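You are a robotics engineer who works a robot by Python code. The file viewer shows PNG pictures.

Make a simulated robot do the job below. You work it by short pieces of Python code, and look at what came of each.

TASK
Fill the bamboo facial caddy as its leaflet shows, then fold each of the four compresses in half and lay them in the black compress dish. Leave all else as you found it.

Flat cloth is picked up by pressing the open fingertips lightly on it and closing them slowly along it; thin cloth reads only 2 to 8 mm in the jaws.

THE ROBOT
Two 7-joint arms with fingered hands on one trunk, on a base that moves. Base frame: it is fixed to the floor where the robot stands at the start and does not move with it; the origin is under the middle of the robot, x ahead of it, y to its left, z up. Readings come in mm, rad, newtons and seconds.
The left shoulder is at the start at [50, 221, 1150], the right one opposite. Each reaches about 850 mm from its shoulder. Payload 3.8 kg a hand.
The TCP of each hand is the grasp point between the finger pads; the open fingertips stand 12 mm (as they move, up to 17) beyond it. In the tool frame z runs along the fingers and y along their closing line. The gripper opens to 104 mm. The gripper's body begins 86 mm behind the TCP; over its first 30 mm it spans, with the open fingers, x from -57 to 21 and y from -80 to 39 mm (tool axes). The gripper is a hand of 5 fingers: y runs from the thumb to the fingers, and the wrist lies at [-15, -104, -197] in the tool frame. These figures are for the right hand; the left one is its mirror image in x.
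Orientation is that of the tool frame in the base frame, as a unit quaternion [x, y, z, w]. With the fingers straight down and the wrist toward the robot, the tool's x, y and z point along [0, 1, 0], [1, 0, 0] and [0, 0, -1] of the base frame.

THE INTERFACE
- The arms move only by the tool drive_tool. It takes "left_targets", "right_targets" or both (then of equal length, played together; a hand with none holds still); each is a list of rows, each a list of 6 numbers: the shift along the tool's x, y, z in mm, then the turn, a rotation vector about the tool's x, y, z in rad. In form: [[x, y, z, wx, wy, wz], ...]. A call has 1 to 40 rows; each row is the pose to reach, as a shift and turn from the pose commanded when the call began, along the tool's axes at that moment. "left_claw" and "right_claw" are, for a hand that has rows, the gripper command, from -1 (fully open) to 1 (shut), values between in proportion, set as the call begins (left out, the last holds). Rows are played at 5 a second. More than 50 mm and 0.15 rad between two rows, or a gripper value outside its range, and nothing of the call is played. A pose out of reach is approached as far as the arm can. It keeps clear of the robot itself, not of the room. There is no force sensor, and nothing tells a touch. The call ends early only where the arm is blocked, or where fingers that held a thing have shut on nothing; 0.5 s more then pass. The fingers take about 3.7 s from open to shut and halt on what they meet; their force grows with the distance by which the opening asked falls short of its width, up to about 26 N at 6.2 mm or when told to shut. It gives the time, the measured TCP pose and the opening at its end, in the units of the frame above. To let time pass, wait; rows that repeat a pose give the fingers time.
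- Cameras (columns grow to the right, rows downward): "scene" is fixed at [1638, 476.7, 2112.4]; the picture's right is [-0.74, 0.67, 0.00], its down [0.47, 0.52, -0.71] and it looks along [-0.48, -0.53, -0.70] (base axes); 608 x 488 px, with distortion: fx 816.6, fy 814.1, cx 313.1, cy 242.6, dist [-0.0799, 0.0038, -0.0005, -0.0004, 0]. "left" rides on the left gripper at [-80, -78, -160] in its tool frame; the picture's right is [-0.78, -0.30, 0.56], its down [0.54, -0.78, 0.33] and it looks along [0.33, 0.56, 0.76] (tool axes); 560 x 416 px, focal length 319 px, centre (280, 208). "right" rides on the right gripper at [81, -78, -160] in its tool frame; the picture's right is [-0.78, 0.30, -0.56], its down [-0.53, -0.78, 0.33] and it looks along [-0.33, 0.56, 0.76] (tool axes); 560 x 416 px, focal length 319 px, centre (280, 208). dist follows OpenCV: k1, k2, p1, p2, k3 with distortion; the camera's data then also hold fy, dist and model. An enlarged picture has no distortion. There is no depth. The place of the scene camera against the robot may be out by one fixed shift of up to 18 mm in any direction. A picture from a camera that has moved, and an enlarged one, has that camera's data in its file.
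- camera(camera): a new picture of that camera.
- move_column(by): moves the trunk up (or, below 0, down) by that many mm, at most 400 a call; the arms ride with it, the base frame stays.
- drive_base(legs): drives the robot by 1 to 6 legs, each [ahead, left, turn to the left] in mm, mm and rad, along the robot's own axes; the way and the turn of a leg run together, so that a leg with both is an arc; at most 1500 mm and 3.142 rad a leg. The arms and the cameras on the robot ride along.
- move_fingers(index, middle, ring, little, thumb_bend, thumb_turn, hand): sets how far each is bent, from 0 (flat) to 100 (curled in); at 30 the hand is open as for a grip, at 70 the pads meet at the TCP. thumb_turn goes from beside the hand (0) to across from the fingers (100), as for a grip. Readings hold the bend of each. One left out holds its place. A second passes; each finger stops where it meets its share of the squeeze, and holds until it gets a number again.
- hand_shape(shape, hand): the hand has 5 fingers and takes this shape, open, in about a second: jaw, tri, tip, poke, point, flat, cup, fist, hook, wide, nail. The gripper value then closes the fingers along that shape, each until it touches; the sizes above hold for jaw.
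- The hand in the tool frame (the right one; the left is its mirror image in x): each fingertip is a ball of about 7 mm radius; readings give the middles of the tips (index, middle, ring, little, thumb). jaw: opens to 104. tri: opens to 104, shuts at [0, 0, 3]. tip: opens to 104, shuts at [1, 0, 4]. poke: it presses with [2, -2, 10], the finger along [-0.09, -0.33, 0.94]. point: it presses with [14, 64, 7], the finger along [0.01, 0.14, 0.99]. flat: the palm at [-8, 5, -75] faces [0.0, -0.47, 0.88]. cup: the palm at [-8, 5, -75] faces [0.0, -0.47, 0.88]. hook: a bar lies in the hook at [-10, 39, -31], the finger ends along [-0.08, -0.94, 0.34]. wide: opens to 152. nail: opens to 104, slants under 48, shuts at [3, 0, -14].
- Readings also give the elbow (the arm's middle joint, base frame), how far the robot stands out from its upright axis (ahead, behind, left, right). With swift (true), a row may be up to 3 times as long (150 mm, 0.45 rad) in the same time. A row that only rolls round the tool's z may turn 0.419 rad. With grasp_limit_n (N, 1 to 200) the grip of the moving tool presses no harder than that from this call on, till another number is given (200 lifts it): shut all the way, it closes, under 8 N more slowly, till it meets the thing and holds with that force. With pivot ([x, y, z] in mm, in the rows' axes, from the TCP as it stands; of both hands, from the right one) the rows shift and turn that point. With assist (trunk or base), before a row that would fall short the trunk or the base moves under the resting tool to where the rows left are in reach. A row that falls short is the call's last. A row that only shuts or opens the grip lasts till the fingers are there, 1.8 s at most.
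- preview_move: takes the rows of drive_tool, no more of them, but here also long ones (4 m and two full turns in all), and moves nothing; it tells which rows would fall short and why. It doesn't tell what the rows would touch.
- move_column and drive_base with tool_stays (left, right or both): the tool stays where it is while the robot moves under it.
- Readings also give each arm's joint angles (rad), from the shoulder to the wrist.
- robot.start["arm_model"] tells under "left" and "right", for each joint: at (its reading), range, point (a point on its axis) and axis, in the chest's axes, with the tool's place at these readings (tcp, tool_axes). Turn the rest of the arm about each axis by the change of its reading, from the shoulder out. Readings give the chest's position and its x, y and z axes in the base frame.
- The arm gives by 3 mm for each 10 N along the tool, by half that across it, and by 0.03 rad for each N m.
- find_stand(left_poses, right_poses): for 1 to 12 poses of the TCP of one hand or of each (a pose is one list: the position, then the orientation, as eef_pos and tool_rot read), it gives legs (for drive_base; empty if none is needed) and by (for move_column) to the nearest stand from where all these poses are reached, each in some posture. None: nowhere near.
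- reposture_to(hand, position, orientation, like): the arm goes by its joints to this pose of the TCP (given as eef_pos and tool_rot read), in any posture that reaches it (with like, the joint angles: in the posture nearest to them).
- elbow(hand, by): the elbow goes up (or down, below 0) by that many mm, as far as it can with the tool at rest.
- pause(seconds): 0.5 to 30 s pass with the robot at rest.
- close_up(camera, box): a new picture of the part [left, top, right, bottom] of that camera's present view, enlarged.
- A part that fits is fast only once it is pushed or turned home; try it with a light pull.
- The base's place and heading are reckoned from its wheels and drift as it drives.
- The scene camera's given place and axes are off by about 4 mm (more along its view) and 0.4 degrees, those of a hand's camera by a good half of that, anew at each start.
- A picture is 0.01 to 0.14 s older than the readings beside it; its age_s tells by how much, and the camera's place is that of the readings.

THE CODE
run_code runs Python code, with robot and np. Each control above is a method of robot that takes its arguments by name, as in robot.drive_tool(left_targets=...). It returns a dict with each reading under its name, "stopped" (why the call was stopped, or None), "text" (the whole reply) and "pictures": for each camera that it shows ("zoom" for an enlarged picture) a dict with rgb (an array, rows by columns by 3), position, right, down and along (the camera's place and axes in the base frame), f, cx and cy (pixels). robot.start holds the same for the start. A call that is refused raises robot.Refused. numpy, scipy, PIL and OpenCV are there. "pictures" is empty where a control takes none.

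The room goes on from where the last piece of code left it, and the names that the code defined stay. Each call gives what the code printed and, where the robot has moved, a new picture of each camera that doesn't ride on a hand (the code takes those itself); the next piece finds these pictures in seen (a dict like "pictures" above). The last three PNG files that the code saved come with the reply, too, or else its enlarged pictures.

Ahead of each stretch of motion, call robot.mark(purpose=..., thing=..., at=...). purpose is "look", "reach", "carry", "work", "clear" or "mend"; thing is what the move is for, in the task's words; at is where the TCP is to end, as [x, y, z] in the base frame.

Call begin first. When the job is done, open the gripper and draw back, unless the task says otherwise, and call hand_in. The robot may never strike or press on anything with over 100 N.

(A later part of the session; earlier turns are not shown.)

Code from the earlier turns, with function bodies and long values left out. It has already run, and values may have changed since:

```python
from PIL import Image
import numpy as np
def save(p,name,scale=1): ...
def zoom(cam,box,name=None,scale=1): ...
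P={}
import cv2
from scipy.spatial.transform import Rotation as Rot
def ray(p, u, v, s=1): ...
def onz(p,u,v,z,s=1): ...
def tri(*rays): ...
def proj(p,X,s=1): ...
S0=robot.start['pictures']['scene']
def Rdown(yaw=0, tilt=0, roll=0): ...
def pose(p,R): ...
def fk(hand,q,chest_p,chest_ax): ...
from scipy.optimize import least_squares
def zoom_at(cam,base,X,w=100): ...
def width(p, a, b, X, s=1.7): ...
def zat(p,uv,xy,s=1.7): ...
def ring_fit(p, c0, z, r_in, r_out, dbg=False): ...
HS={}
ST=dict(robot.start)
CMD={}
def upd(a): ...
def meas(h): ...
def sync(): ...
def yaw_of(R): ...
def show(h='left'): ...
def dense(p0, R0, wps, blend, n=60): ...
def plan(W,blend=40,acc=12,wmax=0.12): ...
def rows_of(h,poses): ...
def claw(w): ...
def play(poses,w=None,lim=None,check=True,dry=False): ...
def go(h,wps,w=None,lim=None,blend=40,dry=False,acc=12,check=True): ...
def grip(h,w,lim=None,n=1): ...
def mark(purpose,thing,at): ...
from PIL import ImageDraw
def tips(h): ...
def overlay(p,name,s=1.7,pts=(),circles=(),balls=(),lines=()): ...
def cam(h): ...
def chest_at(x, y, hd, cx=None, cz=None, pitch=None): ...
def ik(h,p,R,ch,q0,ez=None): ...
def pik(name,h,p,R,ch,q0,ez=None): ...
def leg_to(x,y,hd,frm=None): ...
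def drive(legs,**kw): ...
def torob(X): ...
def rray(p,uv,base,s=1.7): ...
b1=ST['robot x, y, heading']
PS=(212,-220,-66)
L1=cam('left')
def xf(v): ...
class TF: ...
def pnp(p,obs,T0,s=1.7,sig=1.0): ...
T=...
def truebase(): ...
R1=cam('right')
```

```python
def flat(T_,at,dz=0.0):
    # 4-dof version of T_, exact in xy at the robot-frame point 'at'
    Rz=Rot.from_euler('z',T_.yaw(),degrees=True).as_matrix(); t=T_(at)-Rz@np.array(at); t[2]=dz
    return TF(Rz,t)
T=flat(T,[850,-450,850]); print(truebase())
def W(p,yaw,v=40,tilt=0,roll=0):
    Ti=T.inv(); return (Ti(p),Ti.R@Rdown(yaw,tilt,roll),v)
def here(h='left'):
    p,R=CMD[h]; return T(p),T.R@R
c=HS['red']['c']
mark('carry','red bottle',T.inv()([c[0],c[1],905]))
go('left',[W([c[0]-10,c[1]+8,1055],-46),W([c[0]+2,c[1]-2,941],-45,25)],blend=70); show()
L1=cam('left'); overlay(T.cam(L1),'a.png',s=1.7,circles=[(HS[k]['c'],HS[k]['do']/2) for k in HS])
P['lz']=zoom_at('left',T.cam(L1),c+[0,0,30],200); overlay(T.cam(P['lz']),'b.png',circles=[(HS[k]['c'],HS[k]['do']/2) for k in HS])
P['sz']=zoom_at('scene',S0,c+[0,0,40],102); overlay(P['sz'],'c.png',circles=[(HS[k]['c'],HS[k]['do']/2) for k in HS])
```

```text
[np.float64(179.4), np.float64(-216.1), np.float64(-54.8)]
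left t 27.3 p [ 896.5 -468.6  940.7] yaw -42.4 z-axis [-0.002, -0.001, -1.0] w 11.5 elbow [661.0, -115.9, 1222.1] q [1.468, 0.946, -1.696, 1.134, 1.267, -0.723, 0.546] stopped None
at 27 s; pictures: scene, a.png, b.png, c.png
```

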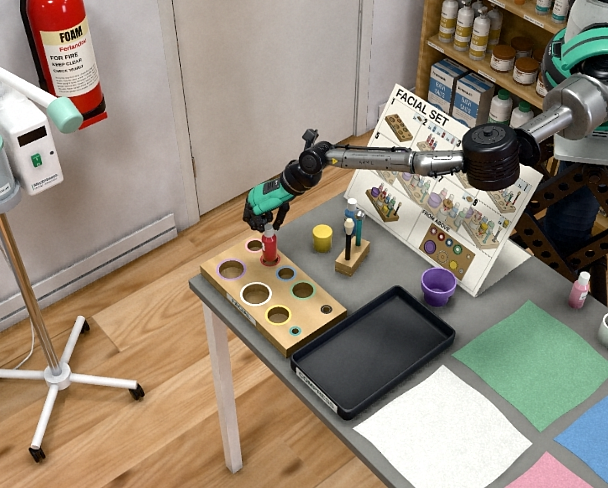

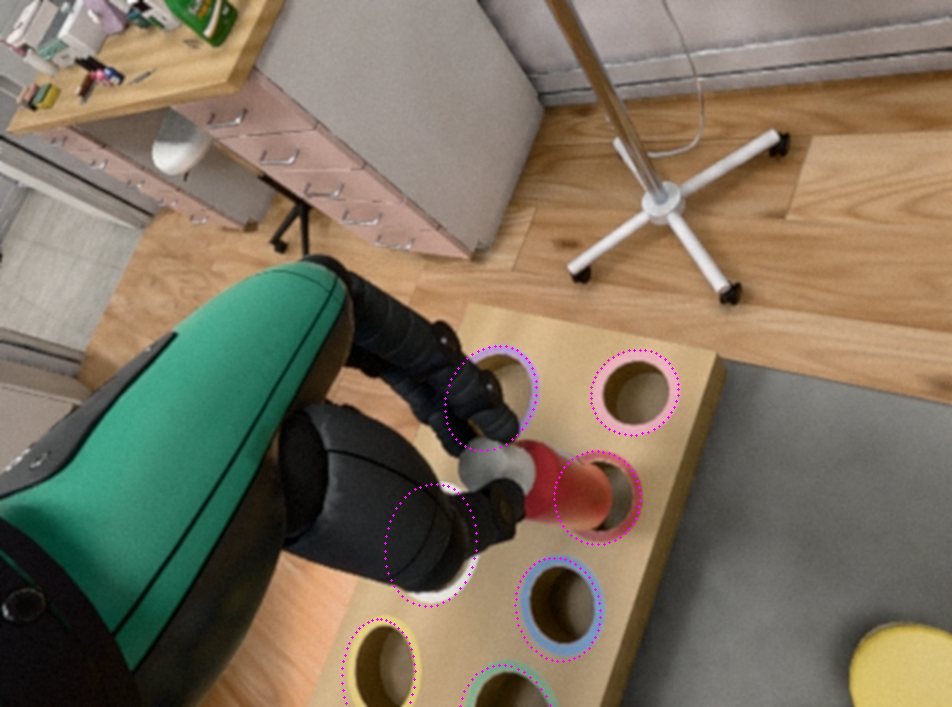

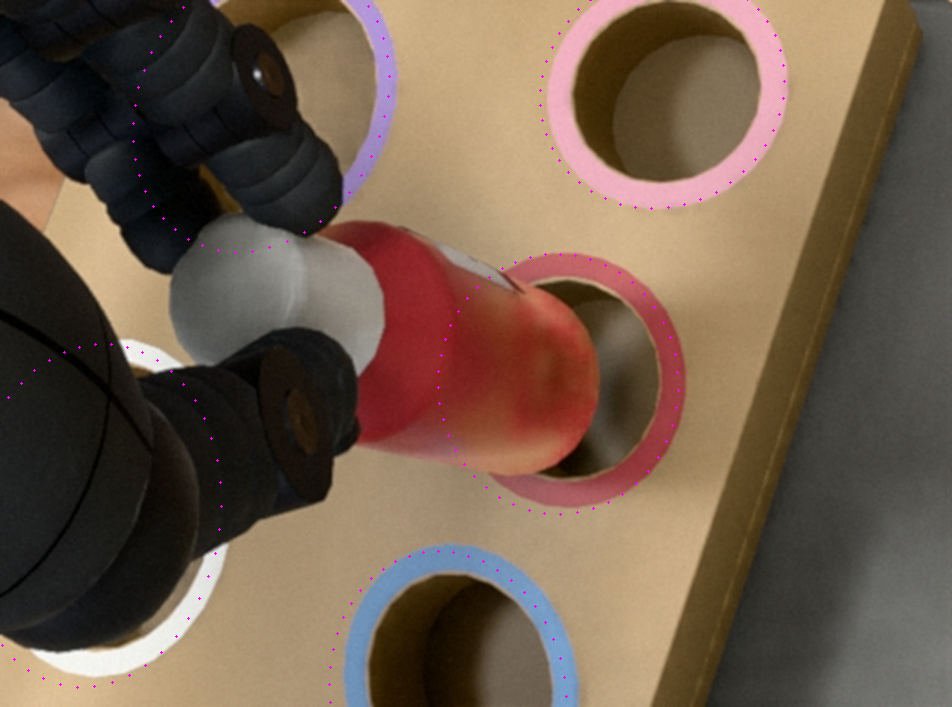

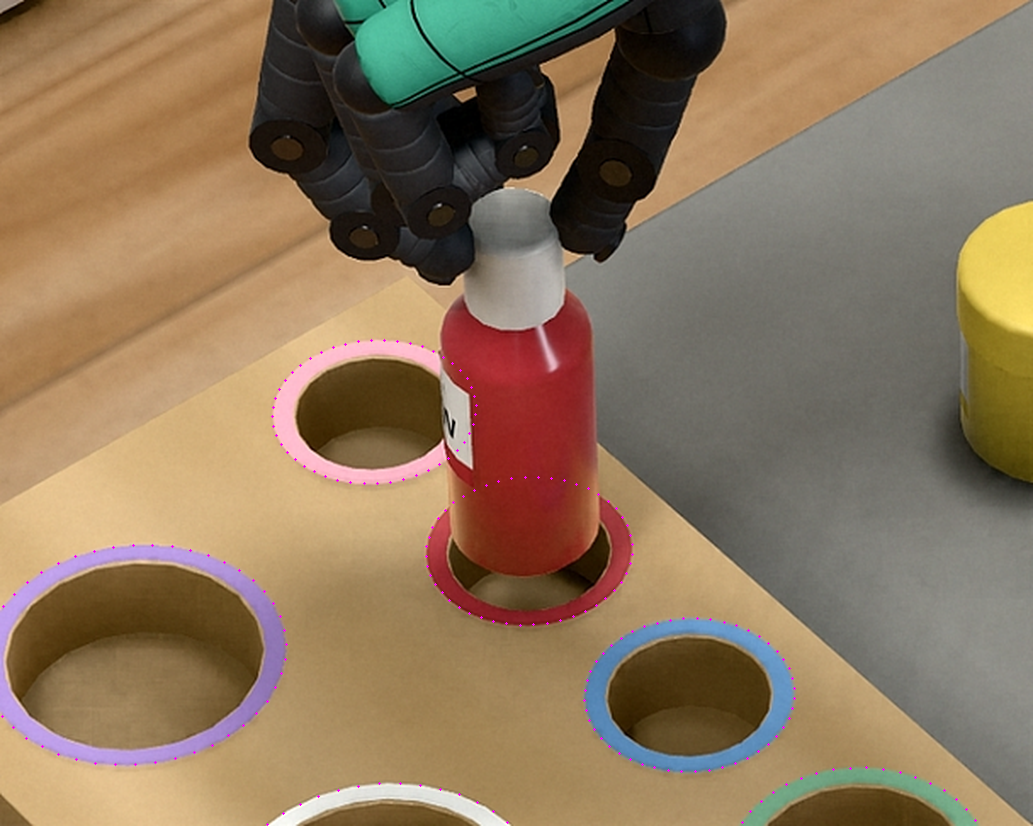

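```python
from scipy.ndimage import gaussian_filter1d
def edges(p,uv,nn,k,sig=1.0):
    img=p['rgb'].astype(np.float32); H,W_=img.shape[:2]; s=np.arange(-k-2,k+2.01,0.25)
    U=(uv[:,None,:]+nn[:,None,:]*s[None,:,None]).astype(np.float32)
    ok=(U[...,0].min(1)>0)&(U[...,1].min(1)>0)&(U[...,0].max(1)<W_-1)&(U[...,1].max(1)<H-1)
    pr=cv2.remap(img,U[...,0],U[...,1],cv2.INTER_LINEAR)
    g=np.linalg.norm(gaussian_filter1d(pr,sig*4,axis=1,order=1,mode='nearest'),axis=2)*4
    gw=g*np.exp(-0.5*(s/(k*1.2))**2); gw[:,np.abs(s)>k]=0
    j=gw.argmax(1); st_=g[np.arange(len(j)),j]
    ok&=(np.abs(s[j])<k-0.3)&(st_>2.5)&(pr.max(2).min(1)>0)
    return uv+nn*s[j][:,None],ok,pr
def circ(c,r_,n=60,ax=None,th=None):
    th=np.linspace(0,2*np.pi,n,endpoint=False) if th is None else th
    if ax is None: a,b=np.array([1.,0,0]),np.array([0,1.,0])
    else: a=np.cross([0,1,0],ax);a/=np.linalg.norm(a);b=np.cross(ax,a)
    return np.array(c)+r_*(np.cos(th)[:,None]*a+np.sin(th)[:,None]*b)
def normals(p,X,Xo,Xt):
    uv=proj(p,X); t=proj(p,Xt)-uv; t/=np.linalg.norm(t,axis=1)[:,None]; nn=np.stack([t[:,1],-t[:,0]],1)
    nn*=np.sign(((proj(p,Xo)-uv)*nn).sum(1))[:,None]; return uv,nn
def ring_pnp(pics,T0,names=None,ks=(2.5,1.8,1.2,1.0),verbose=True,rot=0.008):
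    piv=T0(pics[0]['position']); v=np.zeros(6); th=np.linspace(0,2*np.pi,60,endpoint=False)
    for kmm in ks:
        data=[]
        for p in pics:
            q=T0.delta(v,piv).cam(p)
            for n in (names or HS):
                c,r_=HS[n]['c'],HS[n]['do']/2
                if (c-q['position'])@q['along']<50: continue
                X=circ(c,r_); uv,nn=normals(q,X,circ(c,r_+1),circ(c,r_,th=th+0.01))
                ppm=q['f']/((c-q['position'])@q['along'])
                e,ok,pr=edges(p,uv,nn,max(kmm*ppm,1.6))
                out=pr[:,-1]; ok&=(out[:,0]>90)&(out[:,0]>out[:,2]+25)&(out[:,1]>0.68*out[:,0])&(out[:,0]>out[:,1])  # wood outside
                if n!='black': ok&=pr[:,0].max(1)>70
                if ok.sum()>5: data.append((p,X[ok],e[ok],nn[ok],ppm))
        def f(v):
            Tn=T0.delta(v,piv)
            return np.r_[np.concatenate([((proj(Tn.cam(p),X)-e)*nn).sum(1)/ppm/0.25 for p,X,e,nn,ppm in data]),v[2]/6,v[4]/rot,v[5]/rot,v[3]/0.02]
        s=least_squares(f,v,loss='cauchy',x_scale=[1,1,1,.003,.003,.003]); v=s.x
    if verbose: print('ring pnp n',len(s.fun),'med mm',round(np.median(np.abs(s.fun))*0.25,2),'d',v[:3],np.degrees(v[3:]).round(2).tolist())
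    return T0.delta(v,piv)
def sil(q,B,ax,segs):
    # silhouette samples (X, outward, tangent) of a body of revolution; segs: ('side',r,h0,h1) ('bot',r,h) ('top',r,h) ('ring',r,h)
    o=q['position']-B; w=o-(o@ax)*ax; D=np.linalg.norm(w); w/=D; u=np.cross(ax,w); X=[];O=[];Tt=[]
    for sg in segs:
        r_=sg[1]; ph=np.arccos(r_/D)
        if sg[0]=='side':
            for sn in(1,-1):
                d=np.cos(ph)*w+sn*np.sin(ph)*u
                for h in np.arange(sg[2],sg[3],1.5): X.append(B+ax*h+r_*d);O.append(X[-1]+d);Tt.append(X[-1]+ax*0.2)
        else:
            n=max(8,int(r_*2)); rg={'bot':np.linspace(-ph*.92,ph*.92,n),'top':np.linspace(ph*1.05,2*np.pi-ph*1.05,n),'ring':np.linspace(0,2*np.pi,2*n)}[sg[0]]
            for a in rg:
                d=np.cos(a)*w+np.sin(a)*u; X.append(B+ax*sg[2]+r_*d);O.append(X[-1]+d);Tt.append(X[-1]+0.2*np.cross(ax,d))
    return np.array(X),np.array(O),np.array(Tt)
def axof(v): a=np.array([v[3],v[4],1.]); return a/np.linalg.norm(a)
def body_fit(views,B0,segs,tilt0=(0,0),ks=(3,2,1.3,0.9),pri=(20,20,20,0.1),name=None,fit_r=False):
    v=np.r_[B0,tilt0,0.0]; v0=v.copy()
    sg=lambda i,dr:[(s[0],s[1]+dr)+tuple(s[2:]) for s in (segs[i] if isinstance(segs[0],list) else segs)]
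    for kmm in ks:
        data=[]
        for i,q in enumerate(views):
            uv,nn=normals(q,*sil(q,v[:3],axof(v),sg(i,v[5]))) if not fit_r else normals(q,*sil(q,v[:3],axof(v),sg(i,v[5]))); ppm=q['f']/((v[:3]-q['position'])@q['along'])
            e,ok,pr=edges(q,uv,nn,max(kmm*ppm,1.6)); data.append((i,q,e,ok,nn,ppm,len(uv)))
        def f(v):
            out=[]
            for i,q,e,ok,nn,ppm,n in data:
                X=sil(q,v[:3],axof(v),sg(i,0))
                X=X[0]+(X[1]-X[0])*v[5]
                if len(X)!=n: X=np.resize(X,(n,3))
                out.append((((proj(q,X)-e)*nn).sum(1)/ppm/0.25)[ok])
            return np.r_[np.concatenate(out),(v[:3]-v0[:3])/np.array(pri[:3]),(v[3:5]-v0[3:5])/pri[3],v[5]/(1 if fit_r else 1e-3)]
        if fit_r:
            data=[]
            for i,q in enumerate(views):
                X,O,Tt=sil(q,v[:3],axof(v),sg(i,0)); d=(O-X)*v[5]; uv,nn=normals(q,X+d,O+d,Tt+d); ppm=q['f']/((v[:3]-q['position'])@q['along'])
                e,ok,pr=edges(q,uv,nn,max(kmm*ppm,1.6)); data.append((i,q,e,ok,nn,ppm,len(uv)))
        s=least_squares(f,v,loss='cauchy',x_scale=[1,1,1,.01,.01,1]); v=s.x
    print('body B',v[:3].round(2).tolist(),'tilt deg',np.degrees(v[3:5]).round(2).tolist(),'dr %.2f'%v[5],'n',[int(d[3].sum()) for d in data],'med %.2f'%(np.median(np.abs(s.fun))*.25))
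    for i,q in enumerate(views):
        if name and i<len(name) and name[i]: dots(q,sil(q,v[:3],axof(v),sg(i,v[5]))[0],name[i])
    return v[:3],axof(v)
def dots(q,X,name,s=1.7,rings=True):
    im=Image.fromarray(q['rgb']).resize((int(q['rgb'].shape[1]*s),int(q['rgb'].shape[0]*s)),Image.LANCZOS); d=ImageDraw.Draw(im)
    for u,v in proj(q,X,s): d.ellipse([u-1,v-1,u+1,v+1],fill=(0,255,0))
    if rings:
        for n in HS:
            if (HS[n]['c']-q['position'])@q['along']>50:
                for u,v in proj(q,circ(HS[n]['c'],HS[n]['do']/2,40),s): d.ellipse([u-1,v-1,u+1,v+1],fill=(255,0,255))
    im.save(name)
T6=ring_pnp([P['lz'],L1],T)
SEG_S=[('side',15,2,58),('bot',15,0.5)]
tp=T6(ST['left_eef_pos']); print('tcp scene',tp,'flat',T(ST['left_eef_pos']))
B,ax=body_fit([P['sz'],T6.cam(P['lz'])],c+[0,0,15],SEG_S,name=['a.png','b.png'],fit_r=True)
print('off',B-c,'in hand',B-tp)
```

```text
ring pnp n 445 med mm 0.12 d [ 5.1 -2.3  8.5] [0.15, 0.7, 1.4]
tcp scene [ 883.  -503.4  946.5] flat [ 881.8 -503.3  940.7]
body B [882.14, -497.95, 857.8] tilt deg [0.76, -0.53] dr 0.52 n [88, 99] med 0.16
off [ 2.   3.1 14.8] in hand [ -0.9   5.5 -88.7]
at 27 s; pictures: a.png, b.png
```

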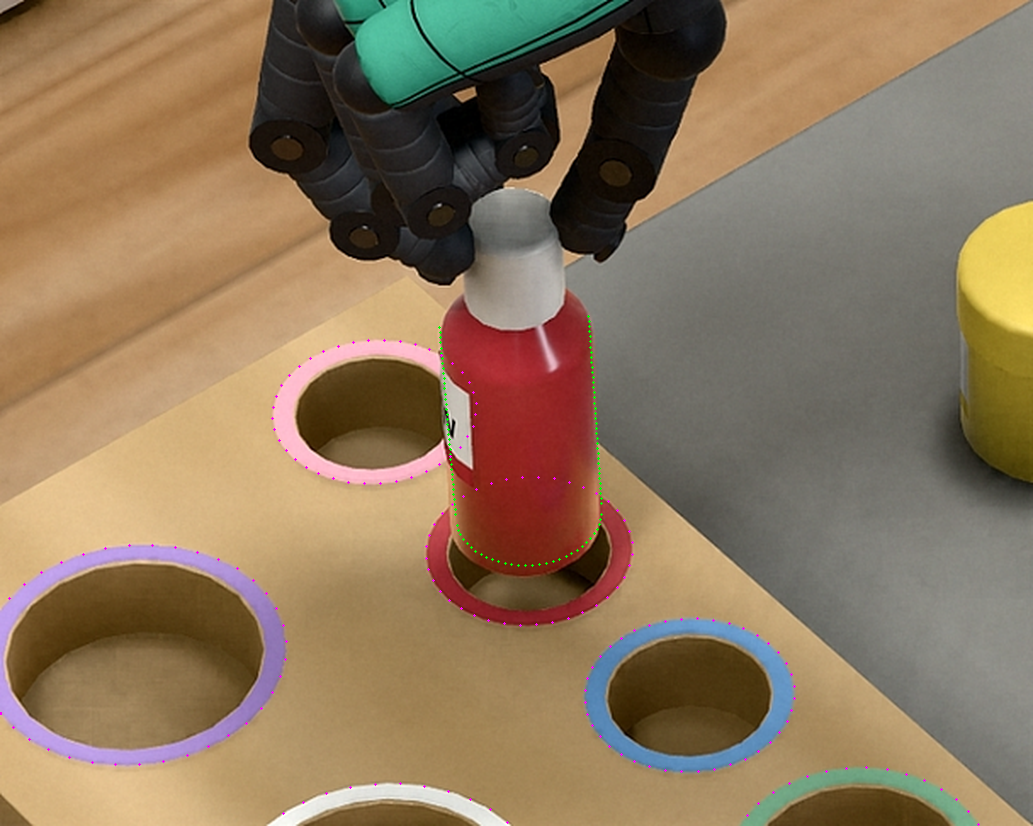

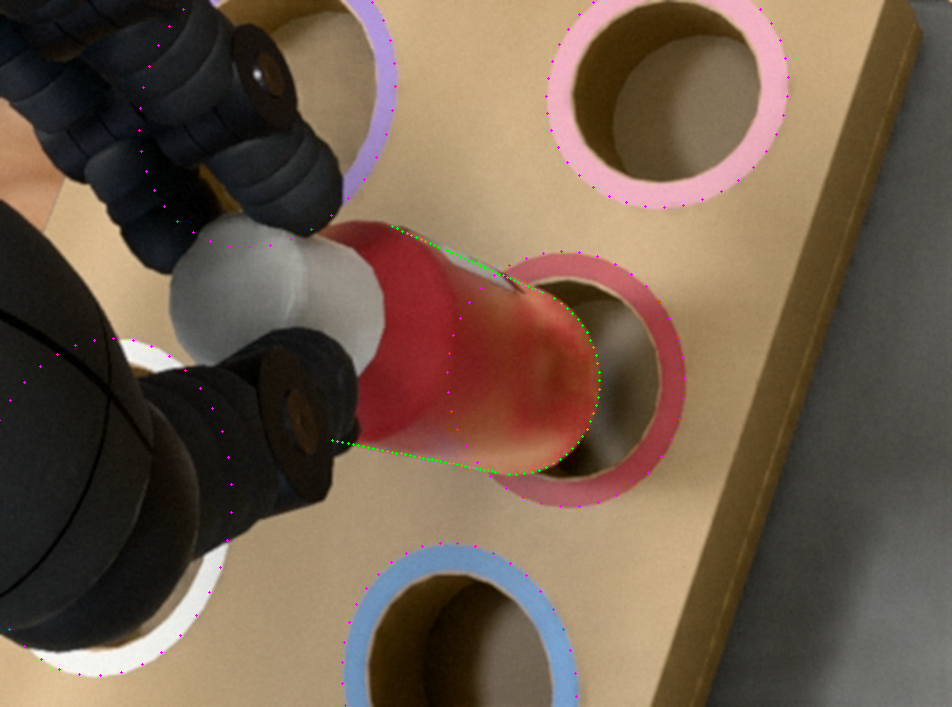

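```python
B,ax=body_fit([P['sz'],T6.cam(P['lz'])],c+[2,3,12],[('side',15,2,50),('bot',15,0.3)],name=['a.png','b.png'],fit_r=True,ks=(2.5,2.5,2,1.5,1))
print('off',B-c,'in hand',B-tp)
B1,ax1=body_fit([P['sz']],B,[('side',15,2,50),('bot',15,0.3)],pri=(20,20,0.01,0.01),fit_r=True,ks=(2.5,2,1))
B2,ax2=body_fit([T6.cam(P['lz'])],B,[('side',15,2,50),('bot',15,0.3)],pri=(20,20,0.01,0.1),fit_r=True,ks=(2.5,2,1))
```

```text
body B [883.26, -497.85, 855.75] tilt deg [-0.16, -0.59] dr 0.72 n [90, 83] med 0.12
off [ 3.2  3.2 12.7] in hand [  0.2   5.6 -90.7]
body B [883.14, -498.18, 855.75] tilt deg [0.08, -0.02] dr 0.88 n [86] med 0.08
body B [882.91, -497.92, 855.75] tilt deg [4.37, -0.14] dr 0.82 n [82] med 0.08
at 27 s; pictures: a.png, b.png
```

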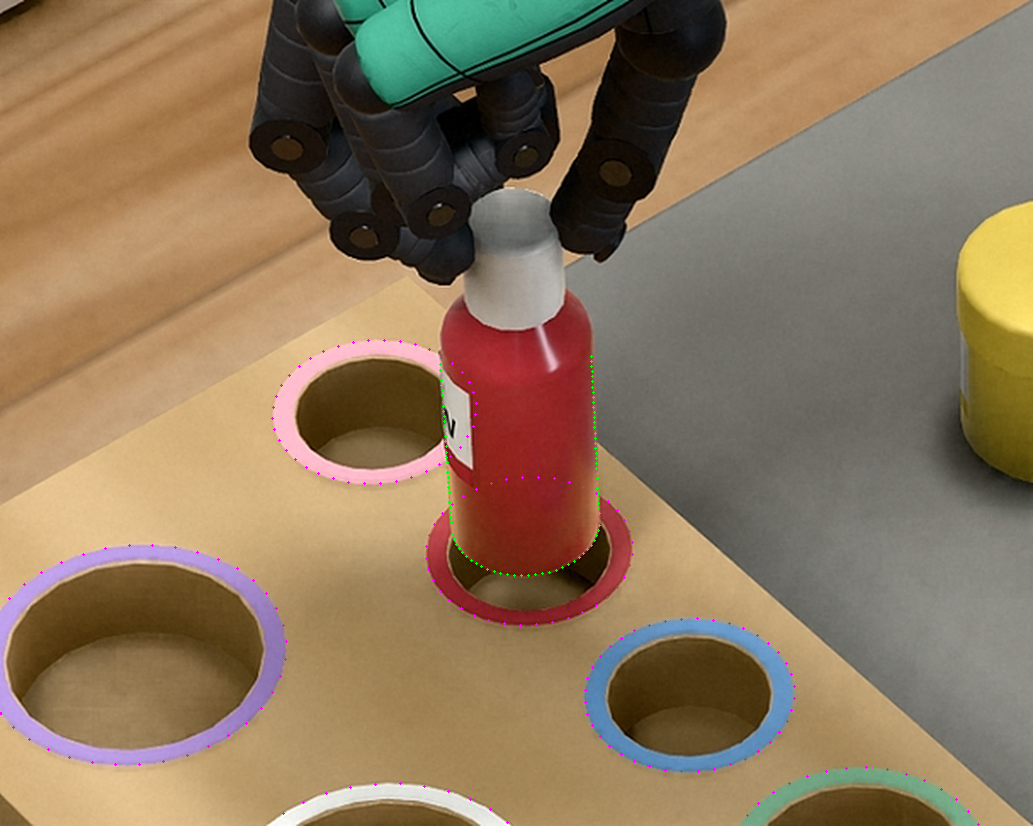

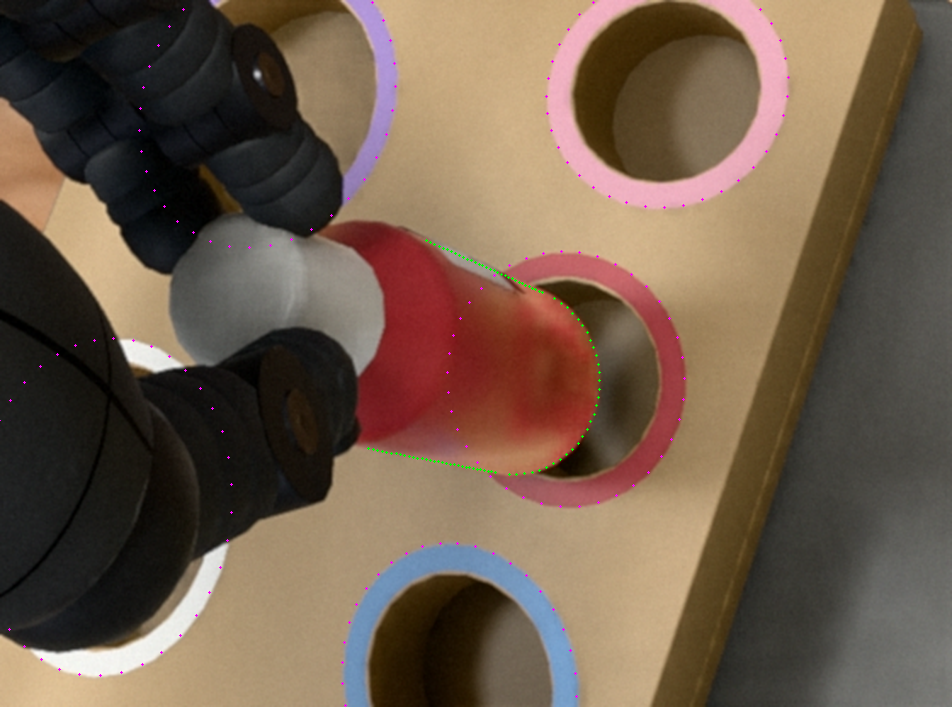

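```python
def shift(d,v=10,h='left',w=None,then=None):
    p,R=CMD[h]; wps=[(p+T.R.T@np.array(d,float),R,v)]
    if then is not None: wps.append((wps[0][0]+T.R.T@np.array(then,float),R,v))
    return go(h,wps,w=w,blend=1.5,check=False)
def look_hole(name,segs,B0,zoomw=200,fit_r=False,ks=(2.5,2.5,2,1.5,1),pri=(20,20,20,0.1),tilt0=(0,0),dzv=30):
    global T6,L1
    c=HS[name]['c']; L1=cam('left')
    P['lz']=zoom_at('left',T.cam(L1),c+[0,0,dzv],zoomw); P['sz']=zoom_at('scene',S0,c+[0,0,40],102)
    T6=ring_pnp([P['lz'],L1],T6)
    B,ax=body_fit([P['sz'],T6.cam(P['lz'])],B0,segs,name=['a.png','b.png'],fit_r=fit_r,ks=ks,pri=pri,tilt0=tilt0)
    print('off',(B-c).round(2).tolist(),'in hand',B-T6(ST['left_eef_pos'])); return B,ax
SEG_S=[('side',15.8,2,50),('bot',15.8,0.3)]
p0=meas('left')[0]
shift([-3.2,-3.2,-9]); show(); print(T.R@(meas('left')[0]-p0))
B,ax=look_hole('red',SEG_S,c+[0,0,3.7])
```

```text
left t 28.2 p [ 893.5 -471.2  931.5] yaw -42.4 z-axis [-0.002, -0.001, -1.0] w 11.5 elbow [660.0, -119.0, 1217.9] q [1.452, 0.934, -1.7, 1.129, 1.253, -0.709, 0.564] stopped None
[-3.1 -2.5 -9.2]
ring pnp n 415 med mm 0.12 d [ 0.2 -0.2  0.1] [-0.0, 0.03, 0.03]
body B [879.95, -500.58, 846.85] tilt deg [0.23, -0.57] dr 0.00 n [89, 92] med 0.12
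off [-0.14, 0.5, 3.85] in hand [  0.2   5.3 -90.5]
at 28 s; pictures: scene, a.png, b.png
```

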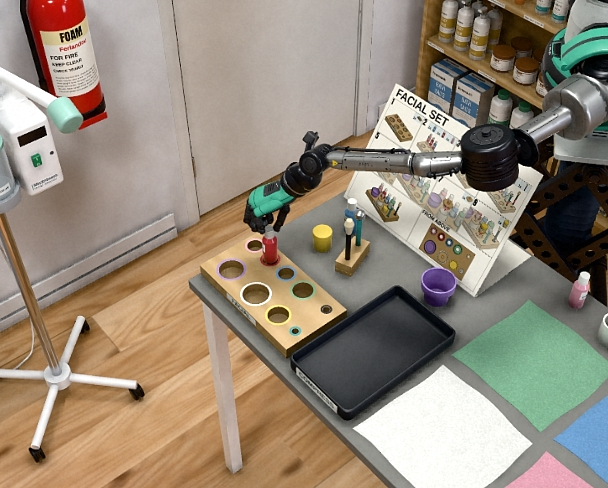

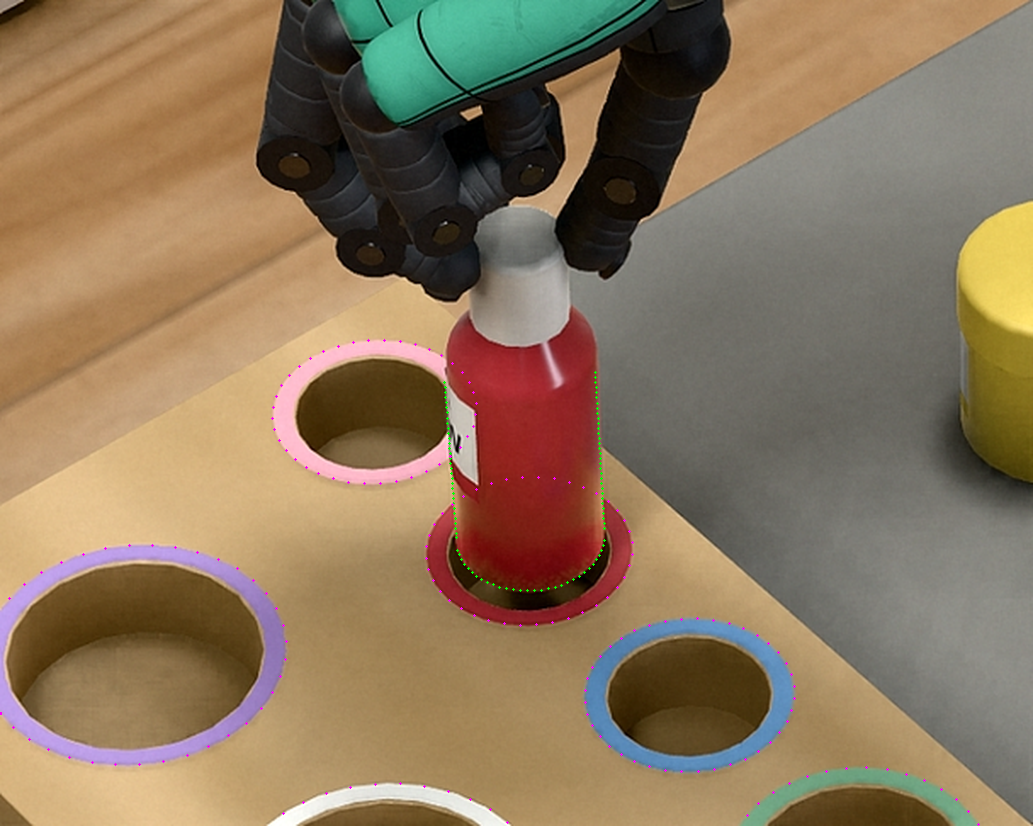

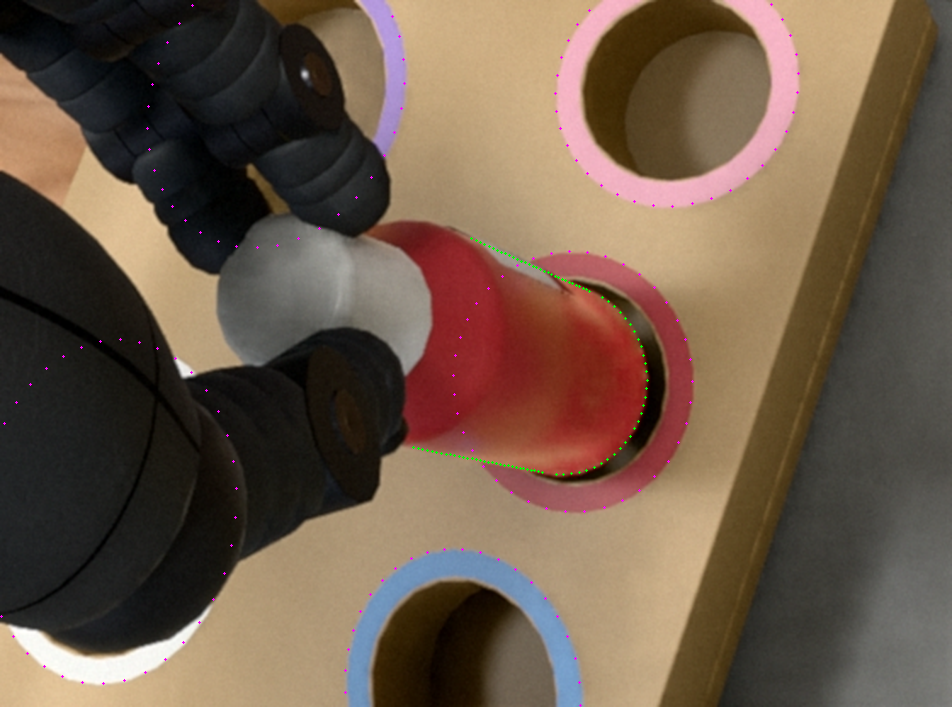

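```python
shift([0.1,-0.4,-25.3],v=9); show()
P['sz']=zoom_at('scene',S0,c+[0,0,40],102); save(P['sz'],'a.png',1.7)
print(body_fit([P['sz']],np.r_[c[:2],821.5],[('side',15.8,25,55)],pri=(.3,.3,.3,.02)))
tp=np.array(ST['left_eef_pos']); T=flat(T6,tp,6.0); print(truebase())
mark('clear','red bottle',tp+[0,0,40])
grip('left',42); print(ST['left_grip_width'],ST['left_fingertips'])
bl=np.array([664.5,-472.6,901])
mark('reach','blue bottle',T.inv()(bl-[0,0,4]))
go('left',[W([c[0],c[1],965],-45,25),W([bl[0]+25,bl[1]-4,965],-60),W(bl+[0,0,32],-60,25)],w=48,blend=25); show()
L1=cam('left'); P['lz']=zoom_at('left',T.cam(L1),bl-[0,0,25],200)
overlay(T.cam(P['lz']),'b.png',circles=[(bl,10.3),(bl-[0,0,88],15.8)],balls=[(T(t),7) for t in tips('left')])
```

```text
left t 29.3 p [ 893.6 -472.2  906.7] yaw -42.4 z-axis [-0.002, -0.001, -1.0] w 11.7 elbow [658.2, -127.1, 1207.2] q [1.403, 0.902, -1.696, 1.079, 1.248, -0.661, 0.564] stopped None
body B [879.83, -500.97, 821.5] tilt deg [0.42, -0.45] dr -0.00 n [38] med 0.17
(array([ 879.8, -501. ,  821.5]), array([ 0., -0.,  1.]))
[np.float64(179.1), np.float64(-217.8), np.float64(-54.6)]
40.6 [[-9.2, 28.8, 4.9], [9.1, 28.3, 4.1], [24.5, -6.6, -55.6], [35.9, -7.5, -62.3], [0.0, -28.7, 3.2]]
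left t 33.8 p [ 677.  -447.1  926.8] yaw -57.4 z-axis [0.004, -0.001, -1.0] w 46.1 elbow [655.1, -38.9, 1227.0] q [1.442, 1.21, -1.768, 1.993, 0.784, -0.848, 1.03] stopped None
at 34 s; pictures: scene, a.png, b.png
```

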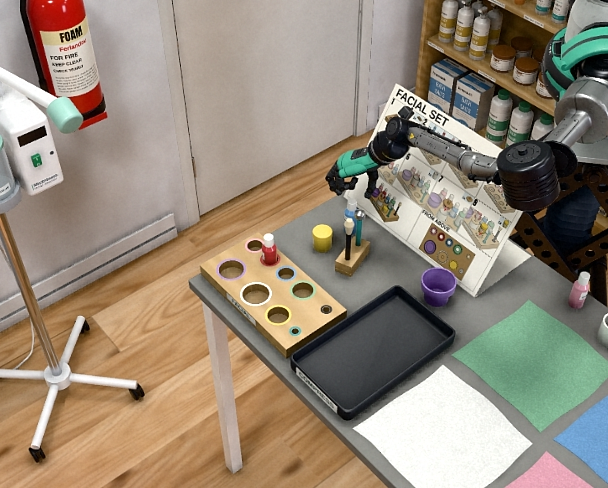

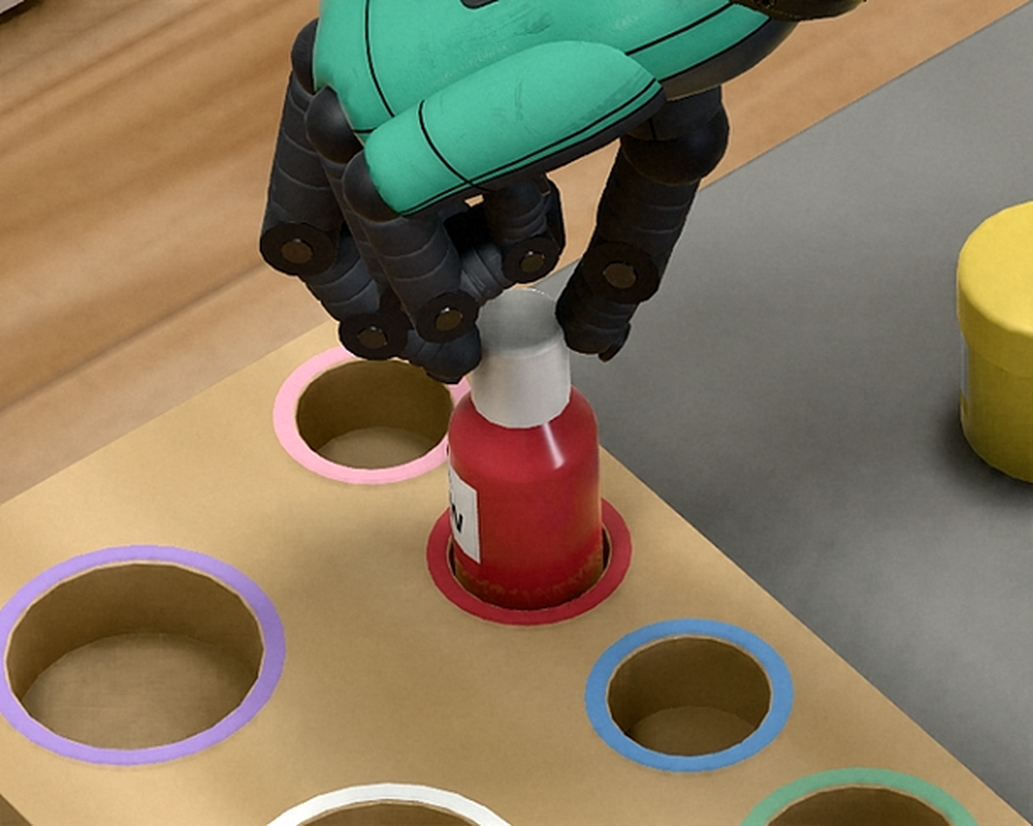

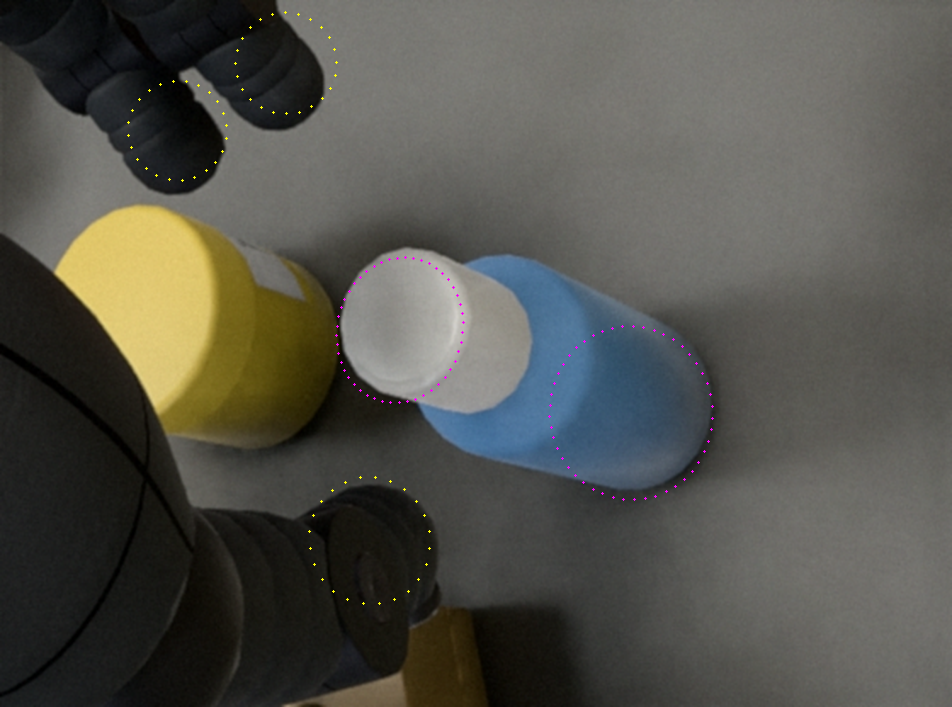

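```python
Rr=Rdown(-5.1)
for z in (991,993,995): print(z,Rr.T@(onz(P['l1'],375,347,z,1.7)-np.array([480.5,-95.9,993.9])))
q=T.cam(P['lz'])
Bb,_=body_fit([q],bl-[0,0,88],[('side',15.8,2,50),('bot',15.8,0.3),('top',10.4,87.5),('side',10.4,70,86)],pri=(20,20,5,0.003),name=['b.png'])
print(onz(q,402,322,901,1.7))
```

```text
991 [ 3.5 -1.6  2.9]
993 [ 2.4 -2.5  0.9]
995 [ 1.4 -3.5 -1.1]
body B [663.94, -474.22, 815.94] tilt deg [-1.13, 0.43] dr 0.00 n [137] med 0.04
[ 664.  -473.6  901. ]
at 34 s; pictures: b.png
```

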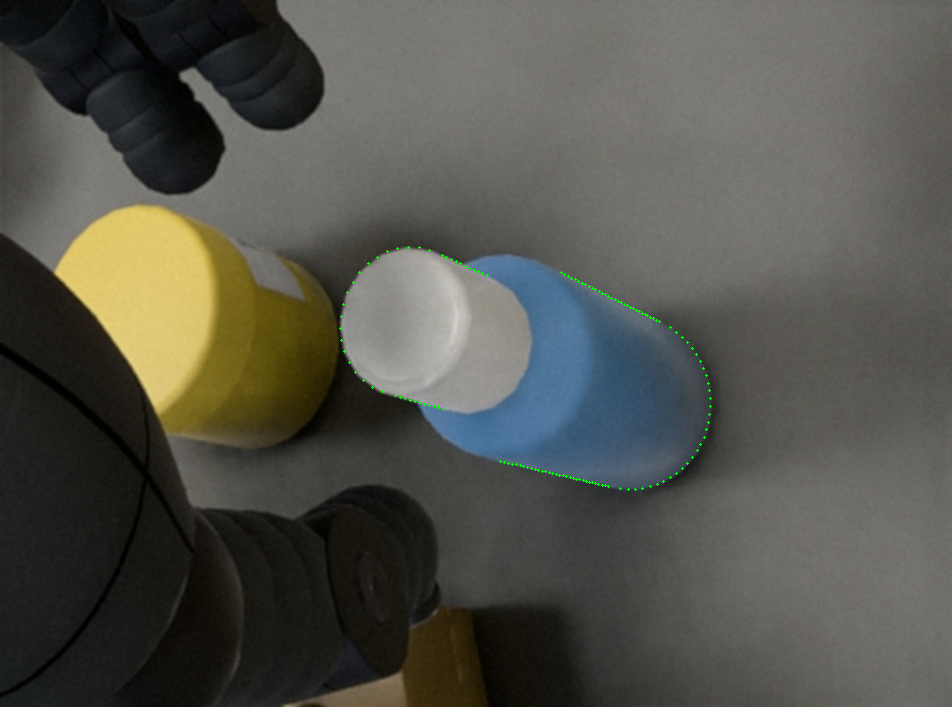

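```python
GOFF=np.array([1.0,-2.3,0])
def gpos(top,yaw,dz): return np.array(top,float)-Rdown(yaw)@GOFF+[0,0,dz]
g=gpos([663.7,-473.7,901],-60,-4)
go('left',[W(g,-60,14)]); grip('left',0,lim=12); show(); print(ST['left_fingertips'])
c=HS['blue']['c']
mark('carry','blue bottle',T.inv()(c+[0,0,62]))
hov=gpos(c+[0,0,88+10],-45,-4)
go('left',[W([g[0],g[1],975],-60,25),W([hov[0]-15,hov[1]-6,975],-45),W(hov,-45,18)],blend=28); show()
B,ax=look_hole('blue',SEG_S,c+[0,0,10],ks=(4,3,2.5,2,1.5,1))
```

```text
left t 37.2 p [ 676.6 -451.2  891.3] yaw -57.4 z-axis [0.004, 0.001, -1.0] w 9.9 elbow [655.9, -52.0, 1214.0] q [1.365, 1.157, -1.778, 1.927, 0.696, -0.794, 1.089] stopped None
[[-10.2, 7.0, 5.1], [9.0, 12.5, 4.2], [24.9, -7.0, -59.8], [35.8, -6.6, -66.0], [1.7, -16.0, 2.9]]
left t 40.4 p [ 894.3 -413.2  930.6] yaw -42.5 z-axis [-0.003, 0.003, -1.0] w 8.8 elbow [659.0, -65.2, 1222.9] q [1.44, 1.119, -1.695, 1.304, 1.234, -0.695, 0.557] stopped None
ring pnp n 456 med mm 0.12 d [ 0.3  0.6 -0.4] [-0.06, -0.13, 0.09]
body B [877.21, -446.31, 844.5] tilt deg [6.54, 6.91] dr 0.00 n [94, 60] med 0.19
off [-4.99, -0.26, 1.5] in hand [ -5.9   1.5 -92.1]
at 40 s; pictures: scene, a.png, b.png
```

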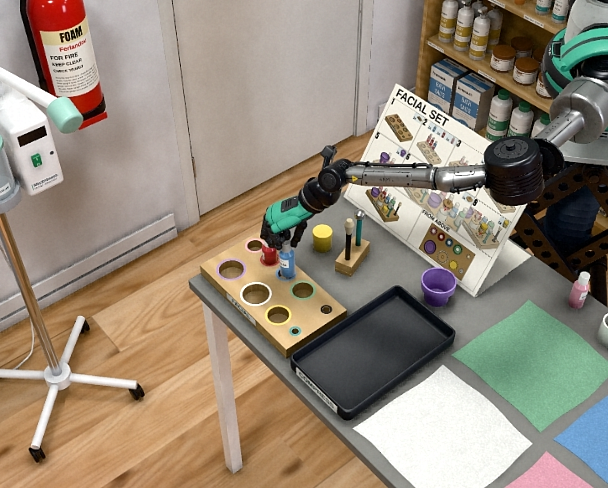

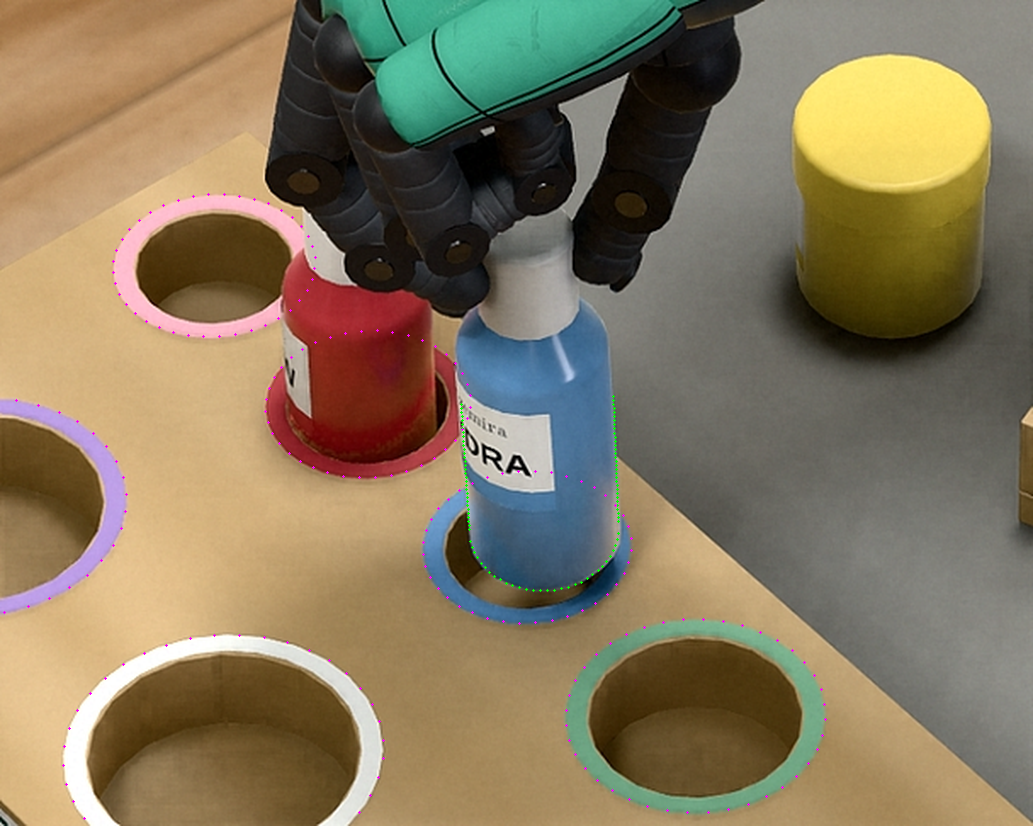

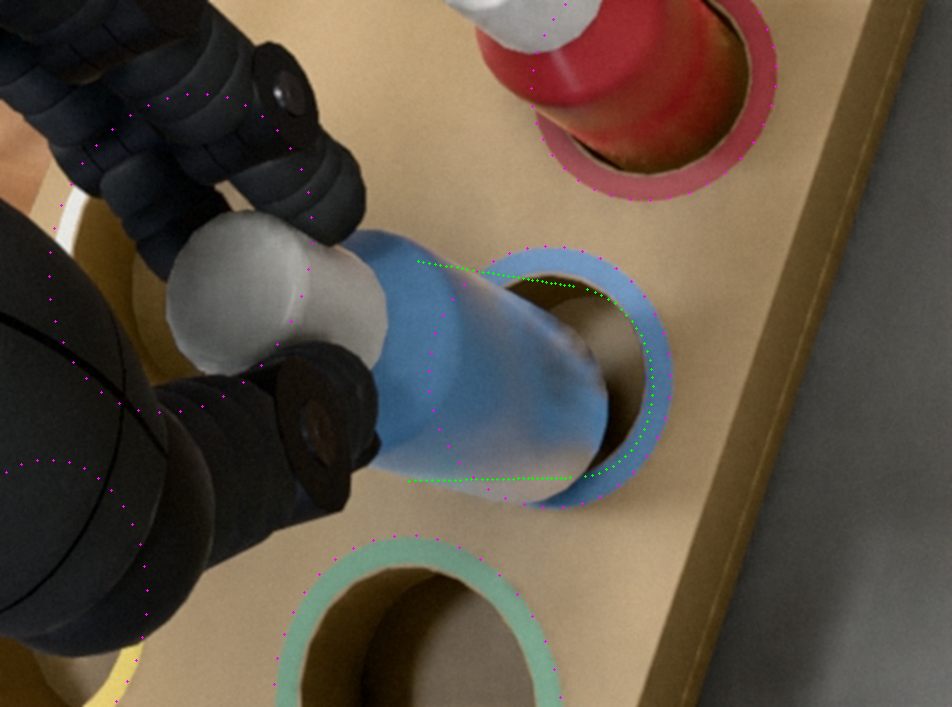

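```python
def refit(name,segs,uv_s,uv_l,**kw):
    B0,e=tri(ray(P['sz'],*uv_s,1.7),ray(T6.cam(P['lz']),*uv_l,1.7)); print('init',B0,e)
    B,ax=body_fit([P['sz'],T6.cam(P['lz'])],B0,segs,name=['a.png','b.png'],**kw)
    print('off',(B-HS[name]['c']).round(2).tolist(),'in hand',B-T6(ST['left_eef_pos'])); return B,ax
SEG_S=[('side',15.8,2,56),('bot',15.8,0.3),('side',10.4,71,85),('top',10.4,87.3)]
B,ax=refit('blue',SEG_S,(545,535),(522,412),ks=(4,3,2,1.5,1),tilt0=(0.0,-0.05))
```

```text
init [ 881.4 -439.7  850.7] [1.0, 1.0]
body B [881.98, -439.75, 850.85] tilt deg [0.66, -2.68] dr 0.00 n [127, 130] med 0.19
off [-0.22, 6.3, 7.85] in hand [ -1.2   8.1 -85.7]
at 40 s; pictures: a.png, b.png
```

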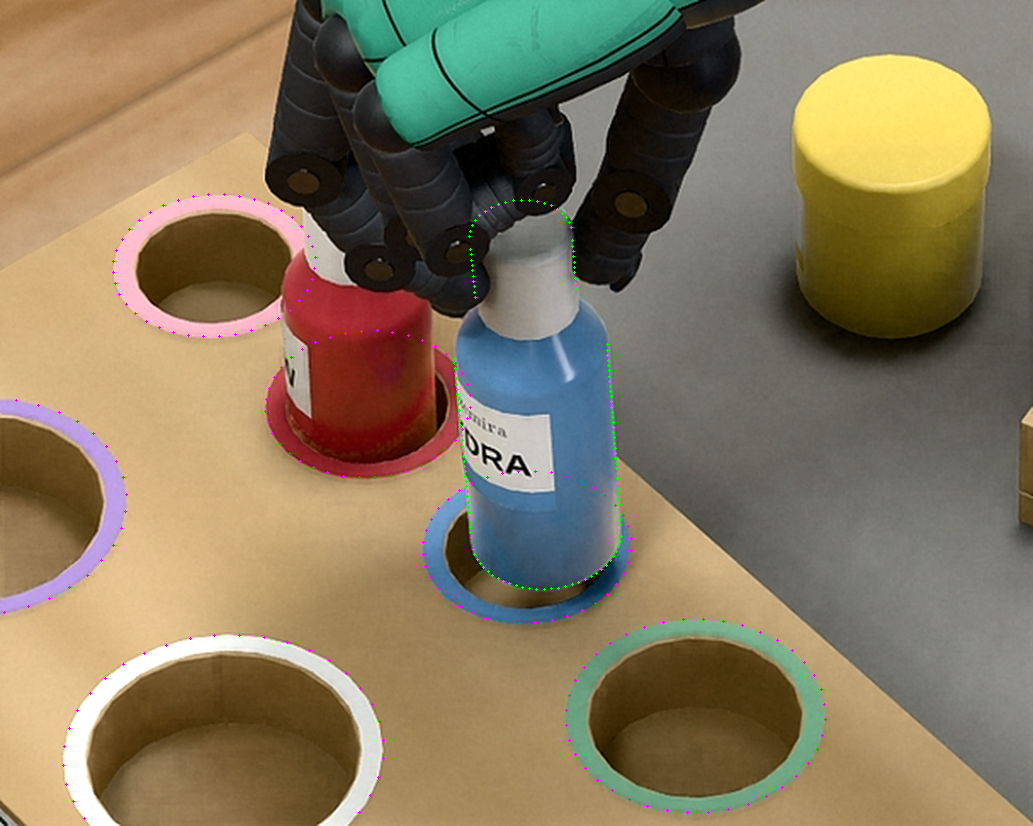

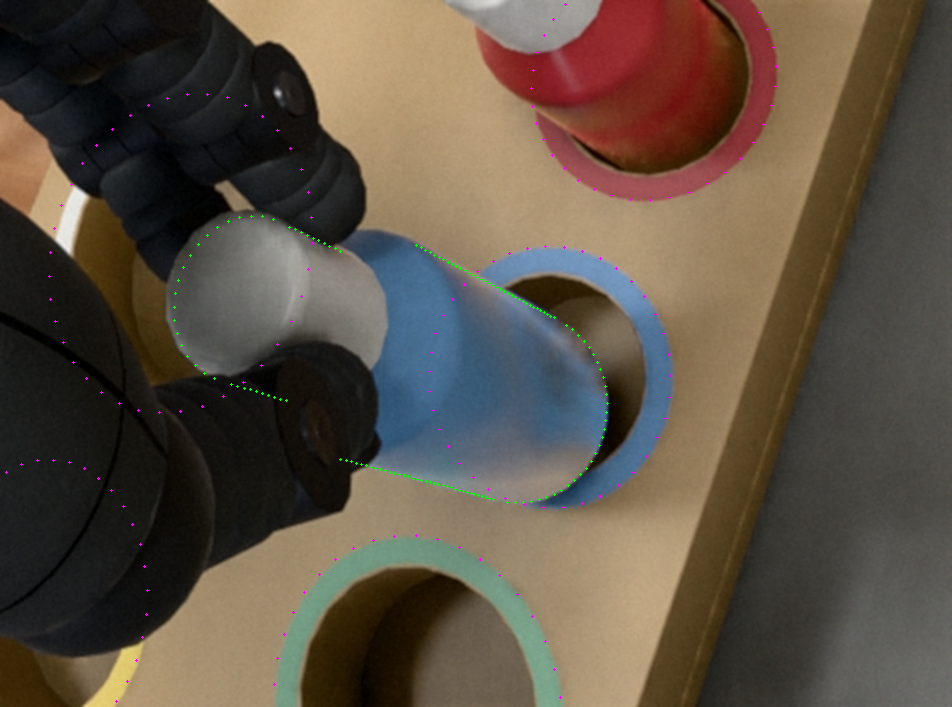

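```python
def align(B,ax,tgt,v=10,h='left',then=None,gain=1.0):
    # move so that point B (scene) goes to tgt and axis ax becomes vertical
    p,R=CMD[h]; pm=meas(h)[0]; rel=T6.R.T@(np.array(B)-T6(pm))
    rv=np.cross(ax,[0,0,1])*gain; Rc=Rot.from_rotvec(T.R.T@rv).as_matrix()
    p1=p+T.R.T@(np.array(tgt,float)-B)+rel-Rc@rel
    wps=[(p1,Rc@R,v)]
    if then is not None: wps.append((p1+T.R.T@np.array(then,float),Rc@R,v))
    return go(h,wps,blend=1.0,check=False)
align(B,ax,c+[0,0,3.5]); show()
B,ax=look_hole('blue',SEG_S,c+[0,0,3.5],ks=(2,1.5,1))
```

```text
left t 41.4 p [ 894.3 -416.6  927.1] yaw -42.4 z-axis [0.015, -0.048, -0.999] w 8.8 elbow [659.0, -61.1, 1223.8] q [1.433, 1.133, -1.723, 1.319, 1.204, -0.614, 0.607] stopped None
ring pnp n 453 med mm 0.11 d [0.1 0.  0.4] [-0.03, -0.02, -0.02]
body B [883.06, -447.44, 847.7] tilt deg [-0.08, 0.24] dr 0.00 n [126, 124] med 0.16
off [0.86, -1.39, 4.7] in hand [  0.    3.9 -85.7]
at 41 s; pictures: scene, a.png, b.png
```

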